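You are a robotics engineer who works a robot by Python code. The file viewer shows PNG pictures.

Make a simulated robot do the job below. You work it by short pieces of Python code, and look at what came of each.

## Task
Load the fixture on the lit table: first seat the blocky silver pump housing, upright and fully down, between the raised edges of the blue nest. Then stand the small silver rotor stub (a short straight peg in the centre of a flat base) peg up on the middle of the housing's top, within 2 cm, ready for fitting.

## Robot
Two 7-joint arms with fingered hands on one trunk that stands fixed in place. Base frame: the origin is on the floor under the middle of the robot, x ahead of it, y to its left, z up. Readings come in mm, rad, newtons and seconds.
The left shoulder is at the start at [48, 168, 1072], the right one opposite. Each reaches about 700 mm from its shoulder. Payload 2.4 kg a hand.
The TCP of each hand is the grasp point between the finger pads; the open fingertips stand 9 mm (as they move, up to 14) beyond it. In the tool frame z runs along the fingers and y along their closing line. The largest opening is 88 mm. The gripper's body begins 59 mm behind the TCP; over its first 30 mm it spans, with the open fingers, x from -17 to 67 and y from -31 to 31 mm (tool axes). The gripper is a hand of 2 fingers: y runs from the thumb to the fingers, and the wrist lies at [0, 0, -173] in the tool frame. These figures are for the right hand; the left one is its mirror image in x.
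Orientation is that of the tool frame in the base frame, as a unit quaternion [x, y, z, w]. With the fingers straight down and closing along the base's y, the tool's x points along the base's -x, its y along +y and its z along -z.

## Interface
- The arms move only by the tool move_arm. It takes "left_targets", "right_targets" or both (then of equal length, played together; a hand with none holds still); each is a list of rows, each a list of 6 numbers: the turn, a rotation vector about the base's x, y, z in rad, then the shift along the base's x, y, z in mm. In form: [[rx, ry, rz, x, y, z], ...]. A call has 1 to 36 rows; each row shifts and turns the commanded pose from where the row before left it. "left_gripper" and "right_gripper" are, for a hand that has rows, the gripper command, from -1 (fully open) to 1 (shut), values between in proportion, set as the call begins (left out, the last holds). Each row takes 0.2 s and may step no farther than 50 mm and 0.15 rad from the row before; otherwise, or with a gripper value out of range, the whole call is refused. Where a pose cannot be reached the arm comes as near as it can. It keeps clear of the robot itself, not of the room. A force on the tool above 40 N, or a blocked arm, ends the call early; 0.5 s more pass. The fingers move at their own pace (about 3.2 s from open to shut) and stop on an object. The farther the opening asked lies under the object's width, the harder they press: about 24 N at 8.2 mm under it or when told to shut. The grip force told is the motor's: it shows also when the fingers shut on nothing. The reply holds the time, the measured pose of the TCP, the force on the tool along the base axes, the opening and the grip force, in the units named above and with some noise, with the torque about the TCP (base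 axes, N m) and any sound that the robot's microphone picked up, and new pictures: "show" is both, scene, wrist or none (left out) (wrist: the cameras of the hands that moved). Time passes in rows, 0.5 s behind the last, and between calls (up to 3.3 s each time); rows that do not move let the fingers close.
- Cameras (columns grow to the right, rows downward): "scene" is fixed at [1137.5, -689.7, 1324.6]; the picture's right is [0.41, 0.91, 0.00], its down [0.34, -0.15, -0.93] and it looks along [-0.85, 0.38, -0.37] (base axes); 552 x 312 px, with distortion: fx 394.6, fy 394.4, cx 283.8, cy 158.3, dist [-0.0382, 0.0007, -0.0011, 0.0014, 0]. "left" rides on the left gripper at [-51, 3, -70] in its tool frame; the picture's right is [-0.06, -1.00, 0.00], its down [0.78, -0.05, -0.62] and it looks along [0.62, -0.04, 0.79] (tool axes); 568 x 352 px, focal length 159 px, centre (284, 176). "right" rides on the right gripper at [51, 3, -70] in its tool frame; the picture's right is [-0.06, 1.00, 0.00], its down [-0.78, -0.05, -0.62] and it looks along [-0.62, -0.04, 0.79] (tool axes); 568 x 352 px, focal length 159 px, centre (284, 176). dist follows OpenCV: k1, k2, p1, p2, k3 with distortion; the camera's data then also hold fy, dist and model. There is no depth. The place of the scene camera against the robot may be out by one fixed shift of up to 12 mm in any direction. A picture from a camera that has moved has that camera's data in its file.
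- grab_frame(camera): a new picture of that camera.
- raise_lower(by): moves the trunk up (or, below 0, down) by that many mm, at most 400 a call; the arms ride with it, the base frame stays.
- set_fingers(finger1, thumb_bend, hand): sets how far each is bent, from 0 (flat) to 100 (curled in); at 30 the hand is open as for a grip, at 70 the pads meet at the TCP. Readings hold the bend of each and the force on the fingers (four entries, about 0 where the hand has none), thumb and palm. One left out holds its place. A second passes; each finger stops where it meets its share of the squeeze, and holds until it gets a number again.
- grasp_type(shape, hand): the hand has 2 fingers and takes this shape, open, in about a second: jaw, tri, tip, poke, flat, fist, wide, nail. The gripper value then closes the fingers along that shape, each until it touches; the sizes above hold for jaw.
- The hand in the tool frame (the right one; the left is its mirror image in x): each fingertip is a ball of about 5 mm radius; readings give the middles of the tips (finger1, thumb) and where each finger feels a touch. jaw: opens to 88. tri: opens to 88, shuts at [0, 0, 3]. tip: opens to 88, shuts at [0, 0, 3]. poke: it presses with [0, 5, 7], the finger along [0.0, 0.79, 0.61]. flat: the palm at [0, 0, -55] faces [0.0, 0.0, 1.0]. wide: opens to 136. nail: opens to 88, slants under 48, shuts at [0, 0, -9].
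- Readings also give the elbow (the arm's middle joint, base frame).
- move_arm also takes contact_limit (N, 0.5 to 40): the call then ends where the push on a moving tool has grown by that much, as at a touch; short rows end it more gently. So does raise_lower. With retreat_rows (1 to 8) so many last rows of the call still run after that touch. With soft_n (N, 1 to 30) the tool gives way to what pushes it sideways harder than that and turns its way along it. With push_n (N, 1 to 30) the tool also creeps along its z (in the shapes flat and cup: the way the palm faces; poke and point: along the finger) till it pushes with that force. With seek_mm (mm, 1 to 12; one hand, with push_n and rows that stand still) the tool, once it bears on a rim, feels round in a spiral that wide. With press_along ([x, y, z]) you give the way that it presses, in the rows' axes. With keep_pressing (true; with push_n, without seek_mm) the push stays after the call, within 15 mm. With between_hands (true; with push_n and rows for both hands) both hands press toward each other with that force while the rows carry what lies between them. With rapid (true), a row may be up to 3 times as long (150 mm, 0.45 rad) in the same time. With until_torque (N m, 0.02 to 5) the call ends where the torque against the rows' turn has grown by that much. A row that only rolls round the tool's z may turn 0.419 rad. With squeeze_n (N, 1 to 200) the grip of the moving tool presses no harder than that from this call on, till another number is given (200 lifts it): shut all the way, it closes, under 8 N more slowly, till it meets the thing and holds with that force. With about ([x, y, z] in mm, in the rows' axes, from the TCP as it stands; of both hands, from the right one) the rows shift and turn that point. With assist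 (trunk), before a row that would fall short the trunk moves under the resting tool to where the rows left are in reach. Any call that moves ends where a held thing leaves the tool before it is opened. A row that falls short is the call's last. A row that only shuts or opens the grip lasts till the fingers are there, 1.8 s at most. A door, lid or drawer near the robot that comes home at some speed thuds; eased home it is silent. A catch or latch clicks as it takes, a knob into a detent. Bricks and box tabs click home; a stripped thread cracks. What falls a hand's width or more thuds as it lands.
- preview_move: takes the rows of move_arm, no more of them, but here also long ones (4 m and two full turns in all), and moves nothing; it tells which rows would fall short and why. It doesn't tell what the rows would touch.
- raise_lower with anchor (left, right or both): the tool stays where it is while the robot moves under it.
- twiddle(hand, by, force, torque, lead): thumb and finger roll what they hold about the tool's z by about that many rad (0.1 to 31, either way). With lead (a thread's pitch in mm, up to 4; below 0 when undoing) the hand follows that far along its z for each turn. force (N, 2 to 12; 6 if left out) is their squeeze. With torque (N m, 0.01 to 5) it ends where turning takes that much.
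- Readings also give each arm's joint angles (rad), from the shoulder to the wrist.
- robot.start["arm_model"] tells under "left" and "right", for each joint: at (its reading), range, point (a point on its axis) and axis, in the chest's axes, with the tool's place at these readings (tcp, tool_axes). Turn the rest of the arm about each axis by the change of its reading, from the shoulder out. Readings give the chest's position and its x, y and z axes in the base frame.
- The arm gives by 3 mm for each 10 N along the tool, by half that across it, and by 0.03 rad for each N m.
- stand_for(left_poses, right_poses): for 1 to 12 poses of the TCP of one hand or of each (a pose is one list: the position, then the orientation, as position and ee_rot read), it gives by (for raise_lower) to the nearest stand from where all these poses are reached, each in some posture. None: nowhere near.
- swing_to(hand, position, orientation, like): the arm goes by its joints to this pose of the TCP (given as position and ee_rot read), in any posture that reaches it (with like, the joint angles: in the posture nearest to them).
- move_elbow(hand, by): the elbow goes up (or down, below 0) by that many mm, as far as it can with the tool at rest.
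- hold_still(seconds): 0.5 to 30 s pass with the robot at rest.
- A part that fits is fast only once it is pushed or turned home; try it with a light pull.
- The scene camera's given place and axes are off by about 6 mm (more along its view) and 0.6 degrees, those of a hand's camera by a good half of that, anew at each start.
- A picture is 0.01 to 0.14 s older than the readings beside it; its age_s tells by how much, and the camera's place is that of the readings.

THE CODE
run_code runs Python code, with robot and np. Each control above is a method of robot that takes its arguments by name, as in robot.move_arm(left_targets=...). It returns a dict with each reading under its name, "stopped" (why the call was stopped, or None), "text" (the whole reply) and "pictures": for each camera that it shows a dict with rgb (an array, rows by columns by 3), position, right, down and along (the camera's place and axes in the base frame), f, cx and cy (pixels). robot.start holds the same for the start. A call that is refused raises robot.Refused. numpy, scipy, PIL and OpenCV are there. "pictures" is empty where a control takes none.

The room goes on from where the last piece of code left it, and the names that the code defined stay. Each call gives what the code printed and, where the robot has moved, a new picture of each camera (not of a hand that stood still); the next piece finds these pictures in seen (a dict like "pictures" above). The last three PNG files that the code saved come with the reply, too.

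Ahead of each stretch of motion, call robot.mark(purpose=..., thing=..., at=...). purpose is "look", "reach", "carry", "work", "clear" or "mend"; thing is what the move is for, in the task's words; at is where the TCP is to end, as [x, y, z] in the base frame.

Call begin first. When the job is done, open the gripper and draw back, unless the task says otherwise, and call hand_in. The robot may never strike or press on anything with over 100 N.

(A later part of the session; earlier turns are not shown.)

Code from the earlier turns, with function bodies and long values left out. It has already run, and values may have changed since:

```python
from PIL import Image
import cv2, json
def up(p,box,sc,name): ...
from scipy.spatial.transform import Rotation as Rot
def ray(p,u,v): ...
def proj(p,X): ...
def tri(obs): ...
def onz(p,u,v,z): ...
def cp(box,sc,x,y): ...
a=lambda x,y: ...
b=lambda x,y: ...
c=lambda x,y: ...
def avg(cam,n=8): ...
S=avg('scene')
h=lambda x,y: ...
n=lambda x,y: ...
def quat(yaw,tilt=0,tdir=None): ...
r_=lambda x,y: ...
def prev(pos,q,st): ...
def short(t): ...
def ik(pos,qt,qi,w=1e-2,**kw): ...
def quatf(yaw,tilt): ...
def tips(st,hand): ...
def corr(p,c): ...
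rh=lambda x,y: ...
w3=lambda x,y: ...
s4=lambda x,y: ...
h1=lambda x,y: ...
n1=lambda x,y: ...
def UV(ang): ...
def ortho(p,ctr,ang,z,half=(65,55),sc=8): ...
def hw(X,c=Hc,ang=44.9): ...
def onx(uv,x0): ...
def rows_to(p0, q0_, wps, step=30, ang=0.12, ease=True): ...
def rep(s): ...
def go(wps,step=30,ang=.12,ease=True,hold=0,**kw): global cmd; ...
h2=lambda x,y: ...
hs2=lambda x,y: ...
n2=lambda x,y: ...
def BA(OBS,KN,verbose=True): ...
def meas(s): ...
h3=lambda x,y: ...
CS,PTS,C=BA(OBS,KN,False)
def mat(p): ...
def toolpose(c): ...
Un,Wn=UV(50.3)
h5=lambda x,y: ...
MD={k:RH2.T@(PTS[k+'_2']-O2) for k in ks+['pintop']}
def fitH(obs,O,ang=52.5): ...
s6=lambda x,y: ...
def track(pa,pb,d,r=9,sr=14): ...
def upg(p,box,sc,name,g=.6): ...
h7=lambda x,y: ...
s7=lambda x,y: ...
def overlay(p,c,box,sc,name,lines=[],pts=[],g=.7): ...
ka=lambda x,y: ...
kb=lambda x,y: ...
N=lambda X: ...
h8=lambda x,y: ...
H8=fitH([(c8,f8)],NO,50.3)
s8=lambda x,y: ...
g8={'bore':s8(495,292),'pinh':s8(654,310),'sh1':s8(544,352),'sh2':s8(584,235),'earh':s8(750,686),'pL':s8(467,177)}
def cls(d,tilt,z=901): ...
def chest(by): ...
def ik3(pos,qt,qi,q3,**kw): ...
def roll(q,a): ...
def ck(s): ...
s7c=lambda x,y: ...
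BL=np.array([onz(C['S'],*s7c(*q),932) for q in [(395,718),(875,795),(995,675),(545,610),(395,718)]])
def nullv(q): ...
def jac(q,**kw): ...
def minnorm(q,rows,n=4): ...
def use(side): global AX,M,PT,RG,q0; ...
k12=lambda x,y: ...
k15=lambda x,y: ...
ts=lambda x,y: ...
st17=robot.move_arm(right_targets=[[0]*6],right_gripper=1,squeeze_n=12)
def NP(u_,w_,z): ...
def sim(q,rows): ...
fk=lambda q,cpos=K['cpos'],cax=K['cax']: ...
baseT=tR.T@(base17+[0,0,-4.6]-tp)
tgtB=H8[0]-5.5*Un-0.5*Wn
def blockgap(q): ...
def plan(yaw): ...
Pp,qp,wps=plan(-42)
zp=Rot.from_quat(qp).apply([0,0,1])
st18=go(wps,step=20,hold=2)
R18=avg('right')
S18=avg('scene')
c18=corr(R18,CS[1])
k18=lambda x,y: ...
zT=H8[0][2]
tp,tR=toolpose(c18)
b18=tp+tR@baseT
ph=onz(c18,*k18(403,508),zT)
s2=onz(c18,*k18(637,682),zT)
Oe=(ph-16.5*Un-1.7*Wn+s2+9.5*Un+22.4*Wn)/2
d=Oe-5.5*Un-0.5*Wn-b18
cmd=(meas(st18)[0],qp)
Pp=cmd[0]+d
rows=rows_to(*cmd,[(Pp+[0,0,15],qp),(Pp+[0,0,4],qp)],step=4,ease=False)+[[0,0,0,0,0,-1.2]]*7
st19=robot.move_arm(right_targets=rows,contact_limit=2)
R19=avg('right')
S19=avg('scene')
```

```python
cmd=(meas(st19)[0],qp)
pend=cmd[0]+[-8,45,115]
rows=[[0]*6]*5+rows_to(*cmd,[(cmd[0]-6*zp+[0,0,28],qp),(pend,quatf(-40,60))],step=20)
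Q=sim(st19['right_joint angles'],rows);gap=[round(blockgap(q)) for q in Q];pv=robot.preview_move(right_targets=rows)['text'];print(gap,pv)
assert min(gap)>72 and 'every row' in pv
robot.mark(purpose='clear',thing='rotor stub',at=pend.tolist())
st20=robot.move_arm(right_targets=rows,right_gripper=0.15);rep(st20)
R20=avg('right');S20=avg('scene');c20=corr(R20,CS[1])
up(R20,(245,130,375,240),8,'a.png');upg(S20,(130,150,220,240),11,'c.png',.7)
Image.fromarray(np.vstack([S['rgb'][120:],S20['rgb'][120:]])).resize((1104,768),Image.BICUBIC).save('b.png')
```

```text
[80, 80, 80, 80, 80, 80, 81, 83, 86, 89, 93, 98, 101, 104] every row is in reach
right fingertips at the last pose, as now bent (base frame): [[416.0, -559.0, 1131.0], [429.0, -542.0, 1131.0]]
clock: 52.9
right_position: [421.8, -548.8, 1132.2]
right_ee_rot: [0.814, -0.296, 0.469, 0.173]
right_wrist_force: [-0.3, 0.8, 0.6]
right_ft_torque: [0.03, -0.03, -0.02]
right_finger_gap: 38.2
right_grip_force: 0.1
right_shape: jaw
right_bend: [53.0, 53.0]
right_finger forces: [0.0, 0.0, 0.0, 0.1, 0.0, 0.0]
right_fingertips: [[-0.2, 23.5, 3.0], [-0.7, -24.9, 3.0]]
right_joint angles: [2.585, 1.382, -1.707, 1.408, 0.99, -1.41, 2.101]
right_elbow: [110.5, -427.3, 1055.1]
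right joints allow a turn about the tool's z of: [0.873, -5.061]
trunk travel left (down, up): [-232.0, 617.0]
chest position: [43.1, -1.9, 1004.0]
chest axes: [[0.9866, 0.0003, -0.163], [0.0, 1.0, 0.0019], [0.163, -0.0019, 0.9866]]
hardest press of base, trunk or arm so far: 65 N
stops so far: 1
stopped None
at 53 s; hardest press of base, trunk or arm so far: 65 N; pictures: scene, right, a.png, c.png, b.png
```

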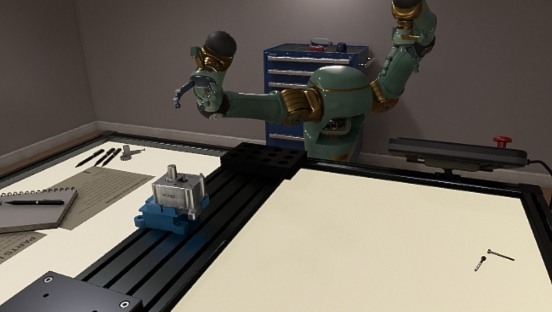

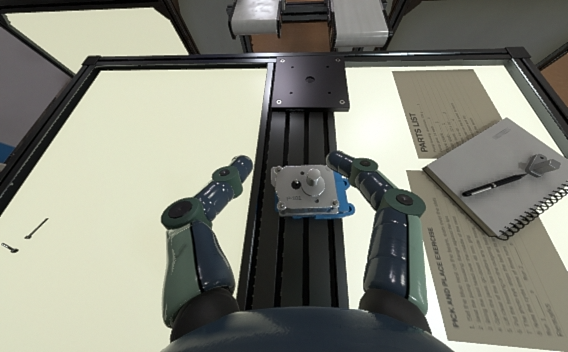

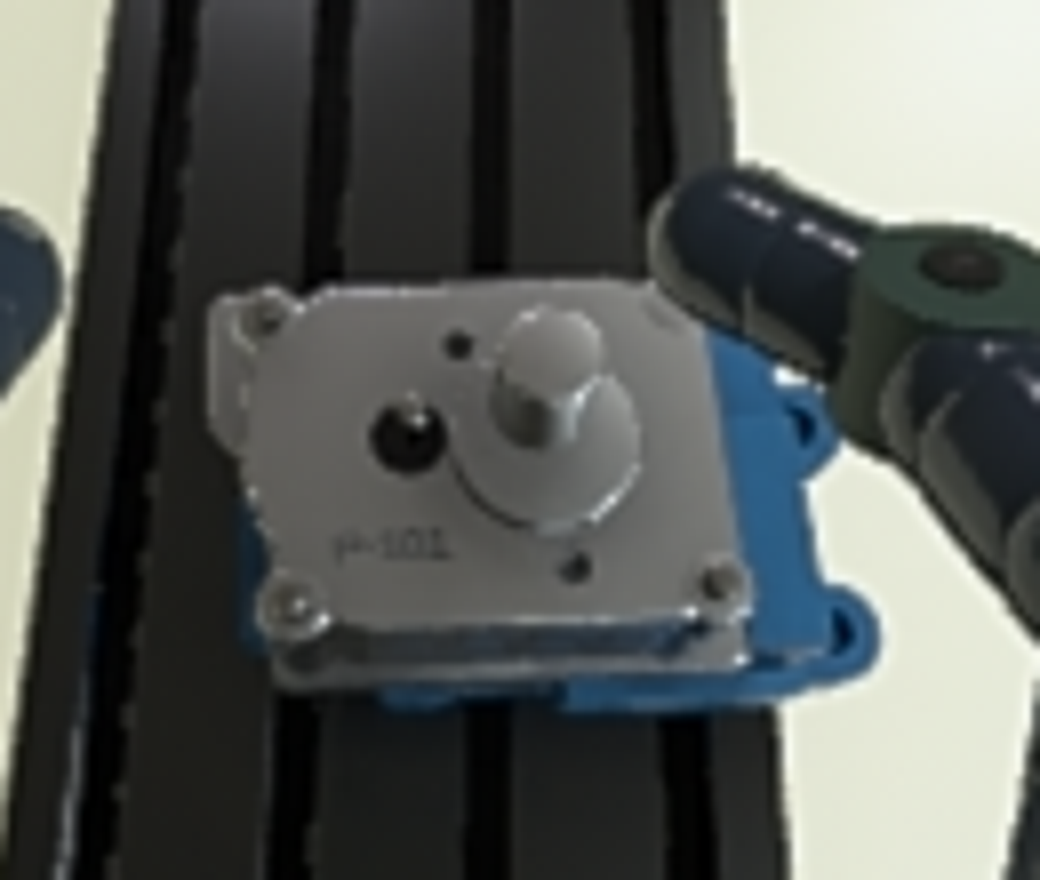

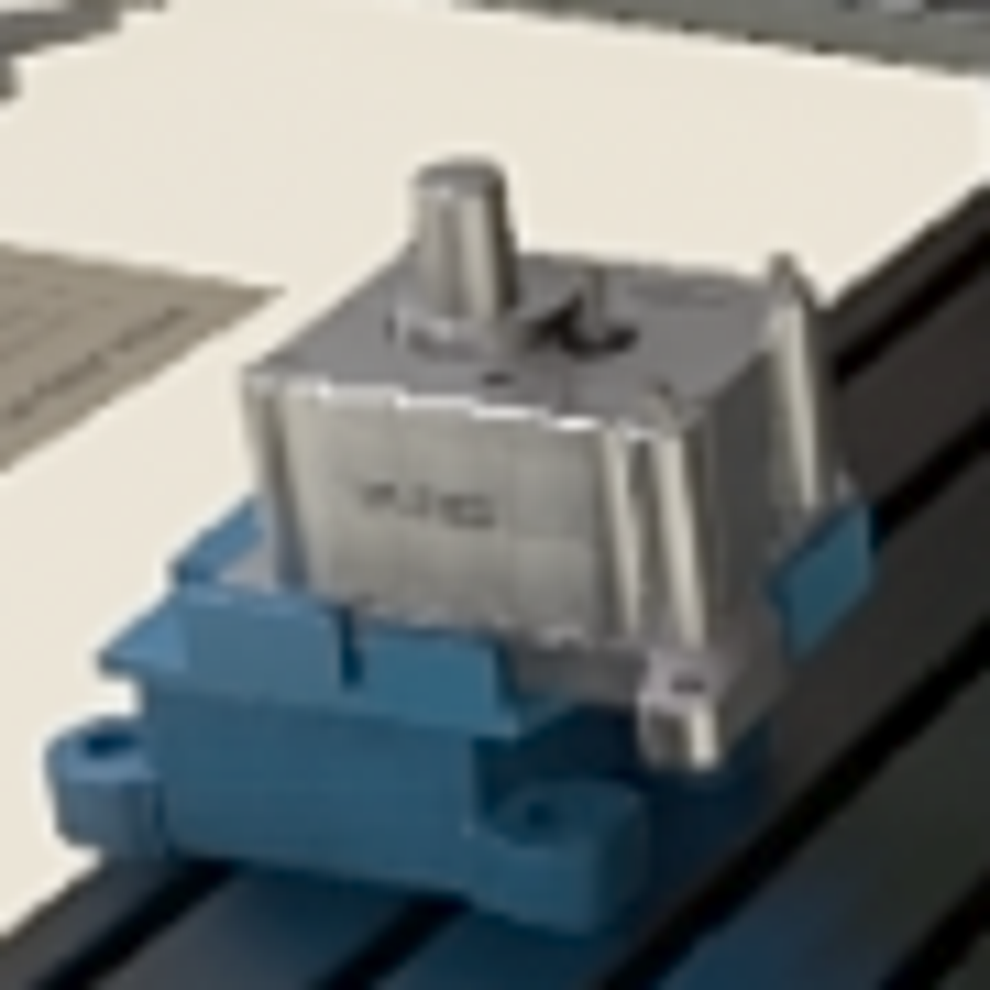

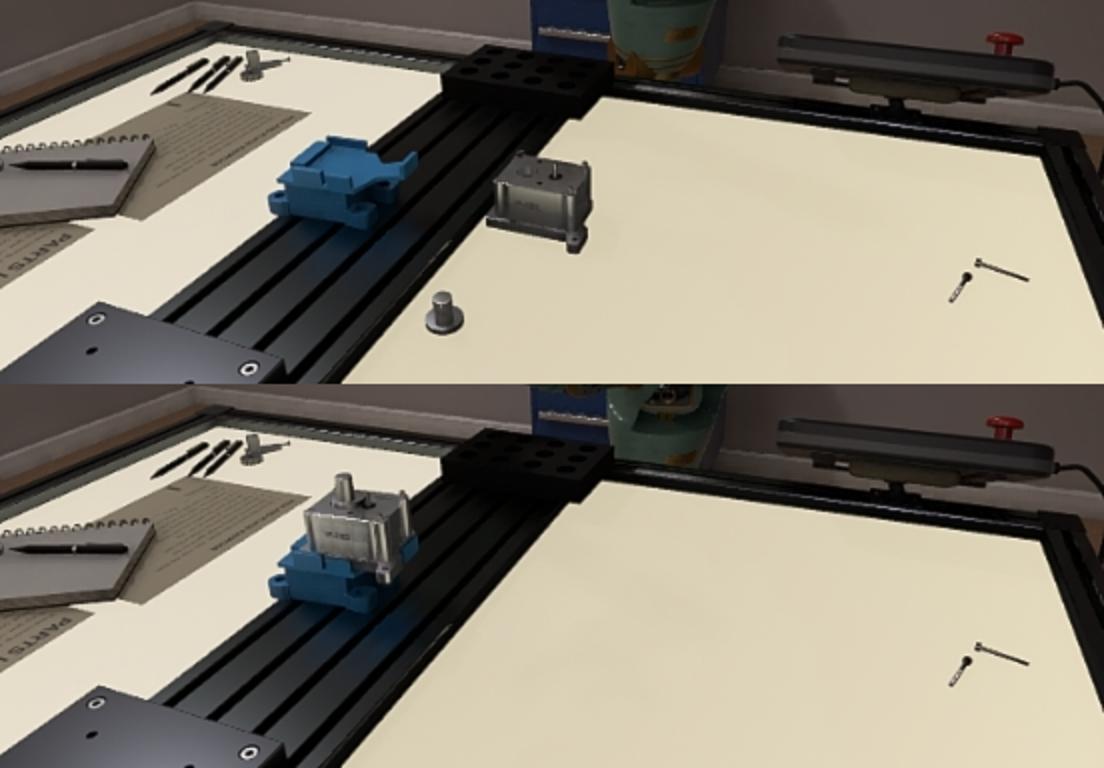

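```python
k20=lambda x,y:cp((245,130),8,x,y);s20=lambda x,y:cp((130,150),11,x,y)
hs=[tri([(c20,*k20(*p)),(C['S'],*g8[k])])[0] for k,p in dict(pinh=(409,437),sh1=(459,345),sh2=(576,568)).items()]
Oe=np.mean([x-H8[1]@MD[k] for x,k in zip(hs,['pinh','sh1','sh2'])],0);midtop=Oe+3.4*Un
pt=tri([(c20,*k20(555,350)),(C['S'],*s20(460,174))])[0];bs=onz(c20,*k20(545,437),Oe[2]+4.6)
print('top z',[x[2] for x in hs],'peg offset',np.linalg.norm((pt-midtop)[:2]).round(1),'base offset',np.linalg.norm((bs-midtop)[:2]).round(1),'peg height',(pt[2]-Oe[2]).round(1))
```

```text
top z [np.float64(996.4), np.float64(995.9), np.float64(995.9)] peg offset 9.7 base offset 10.1 peg height 30.2
at 53 s; hardest press of base, trunk or arm so far: 65 N; pictures: none, as the robot has not moved
```

Request:
hand_in()

```text
Handed in.
```

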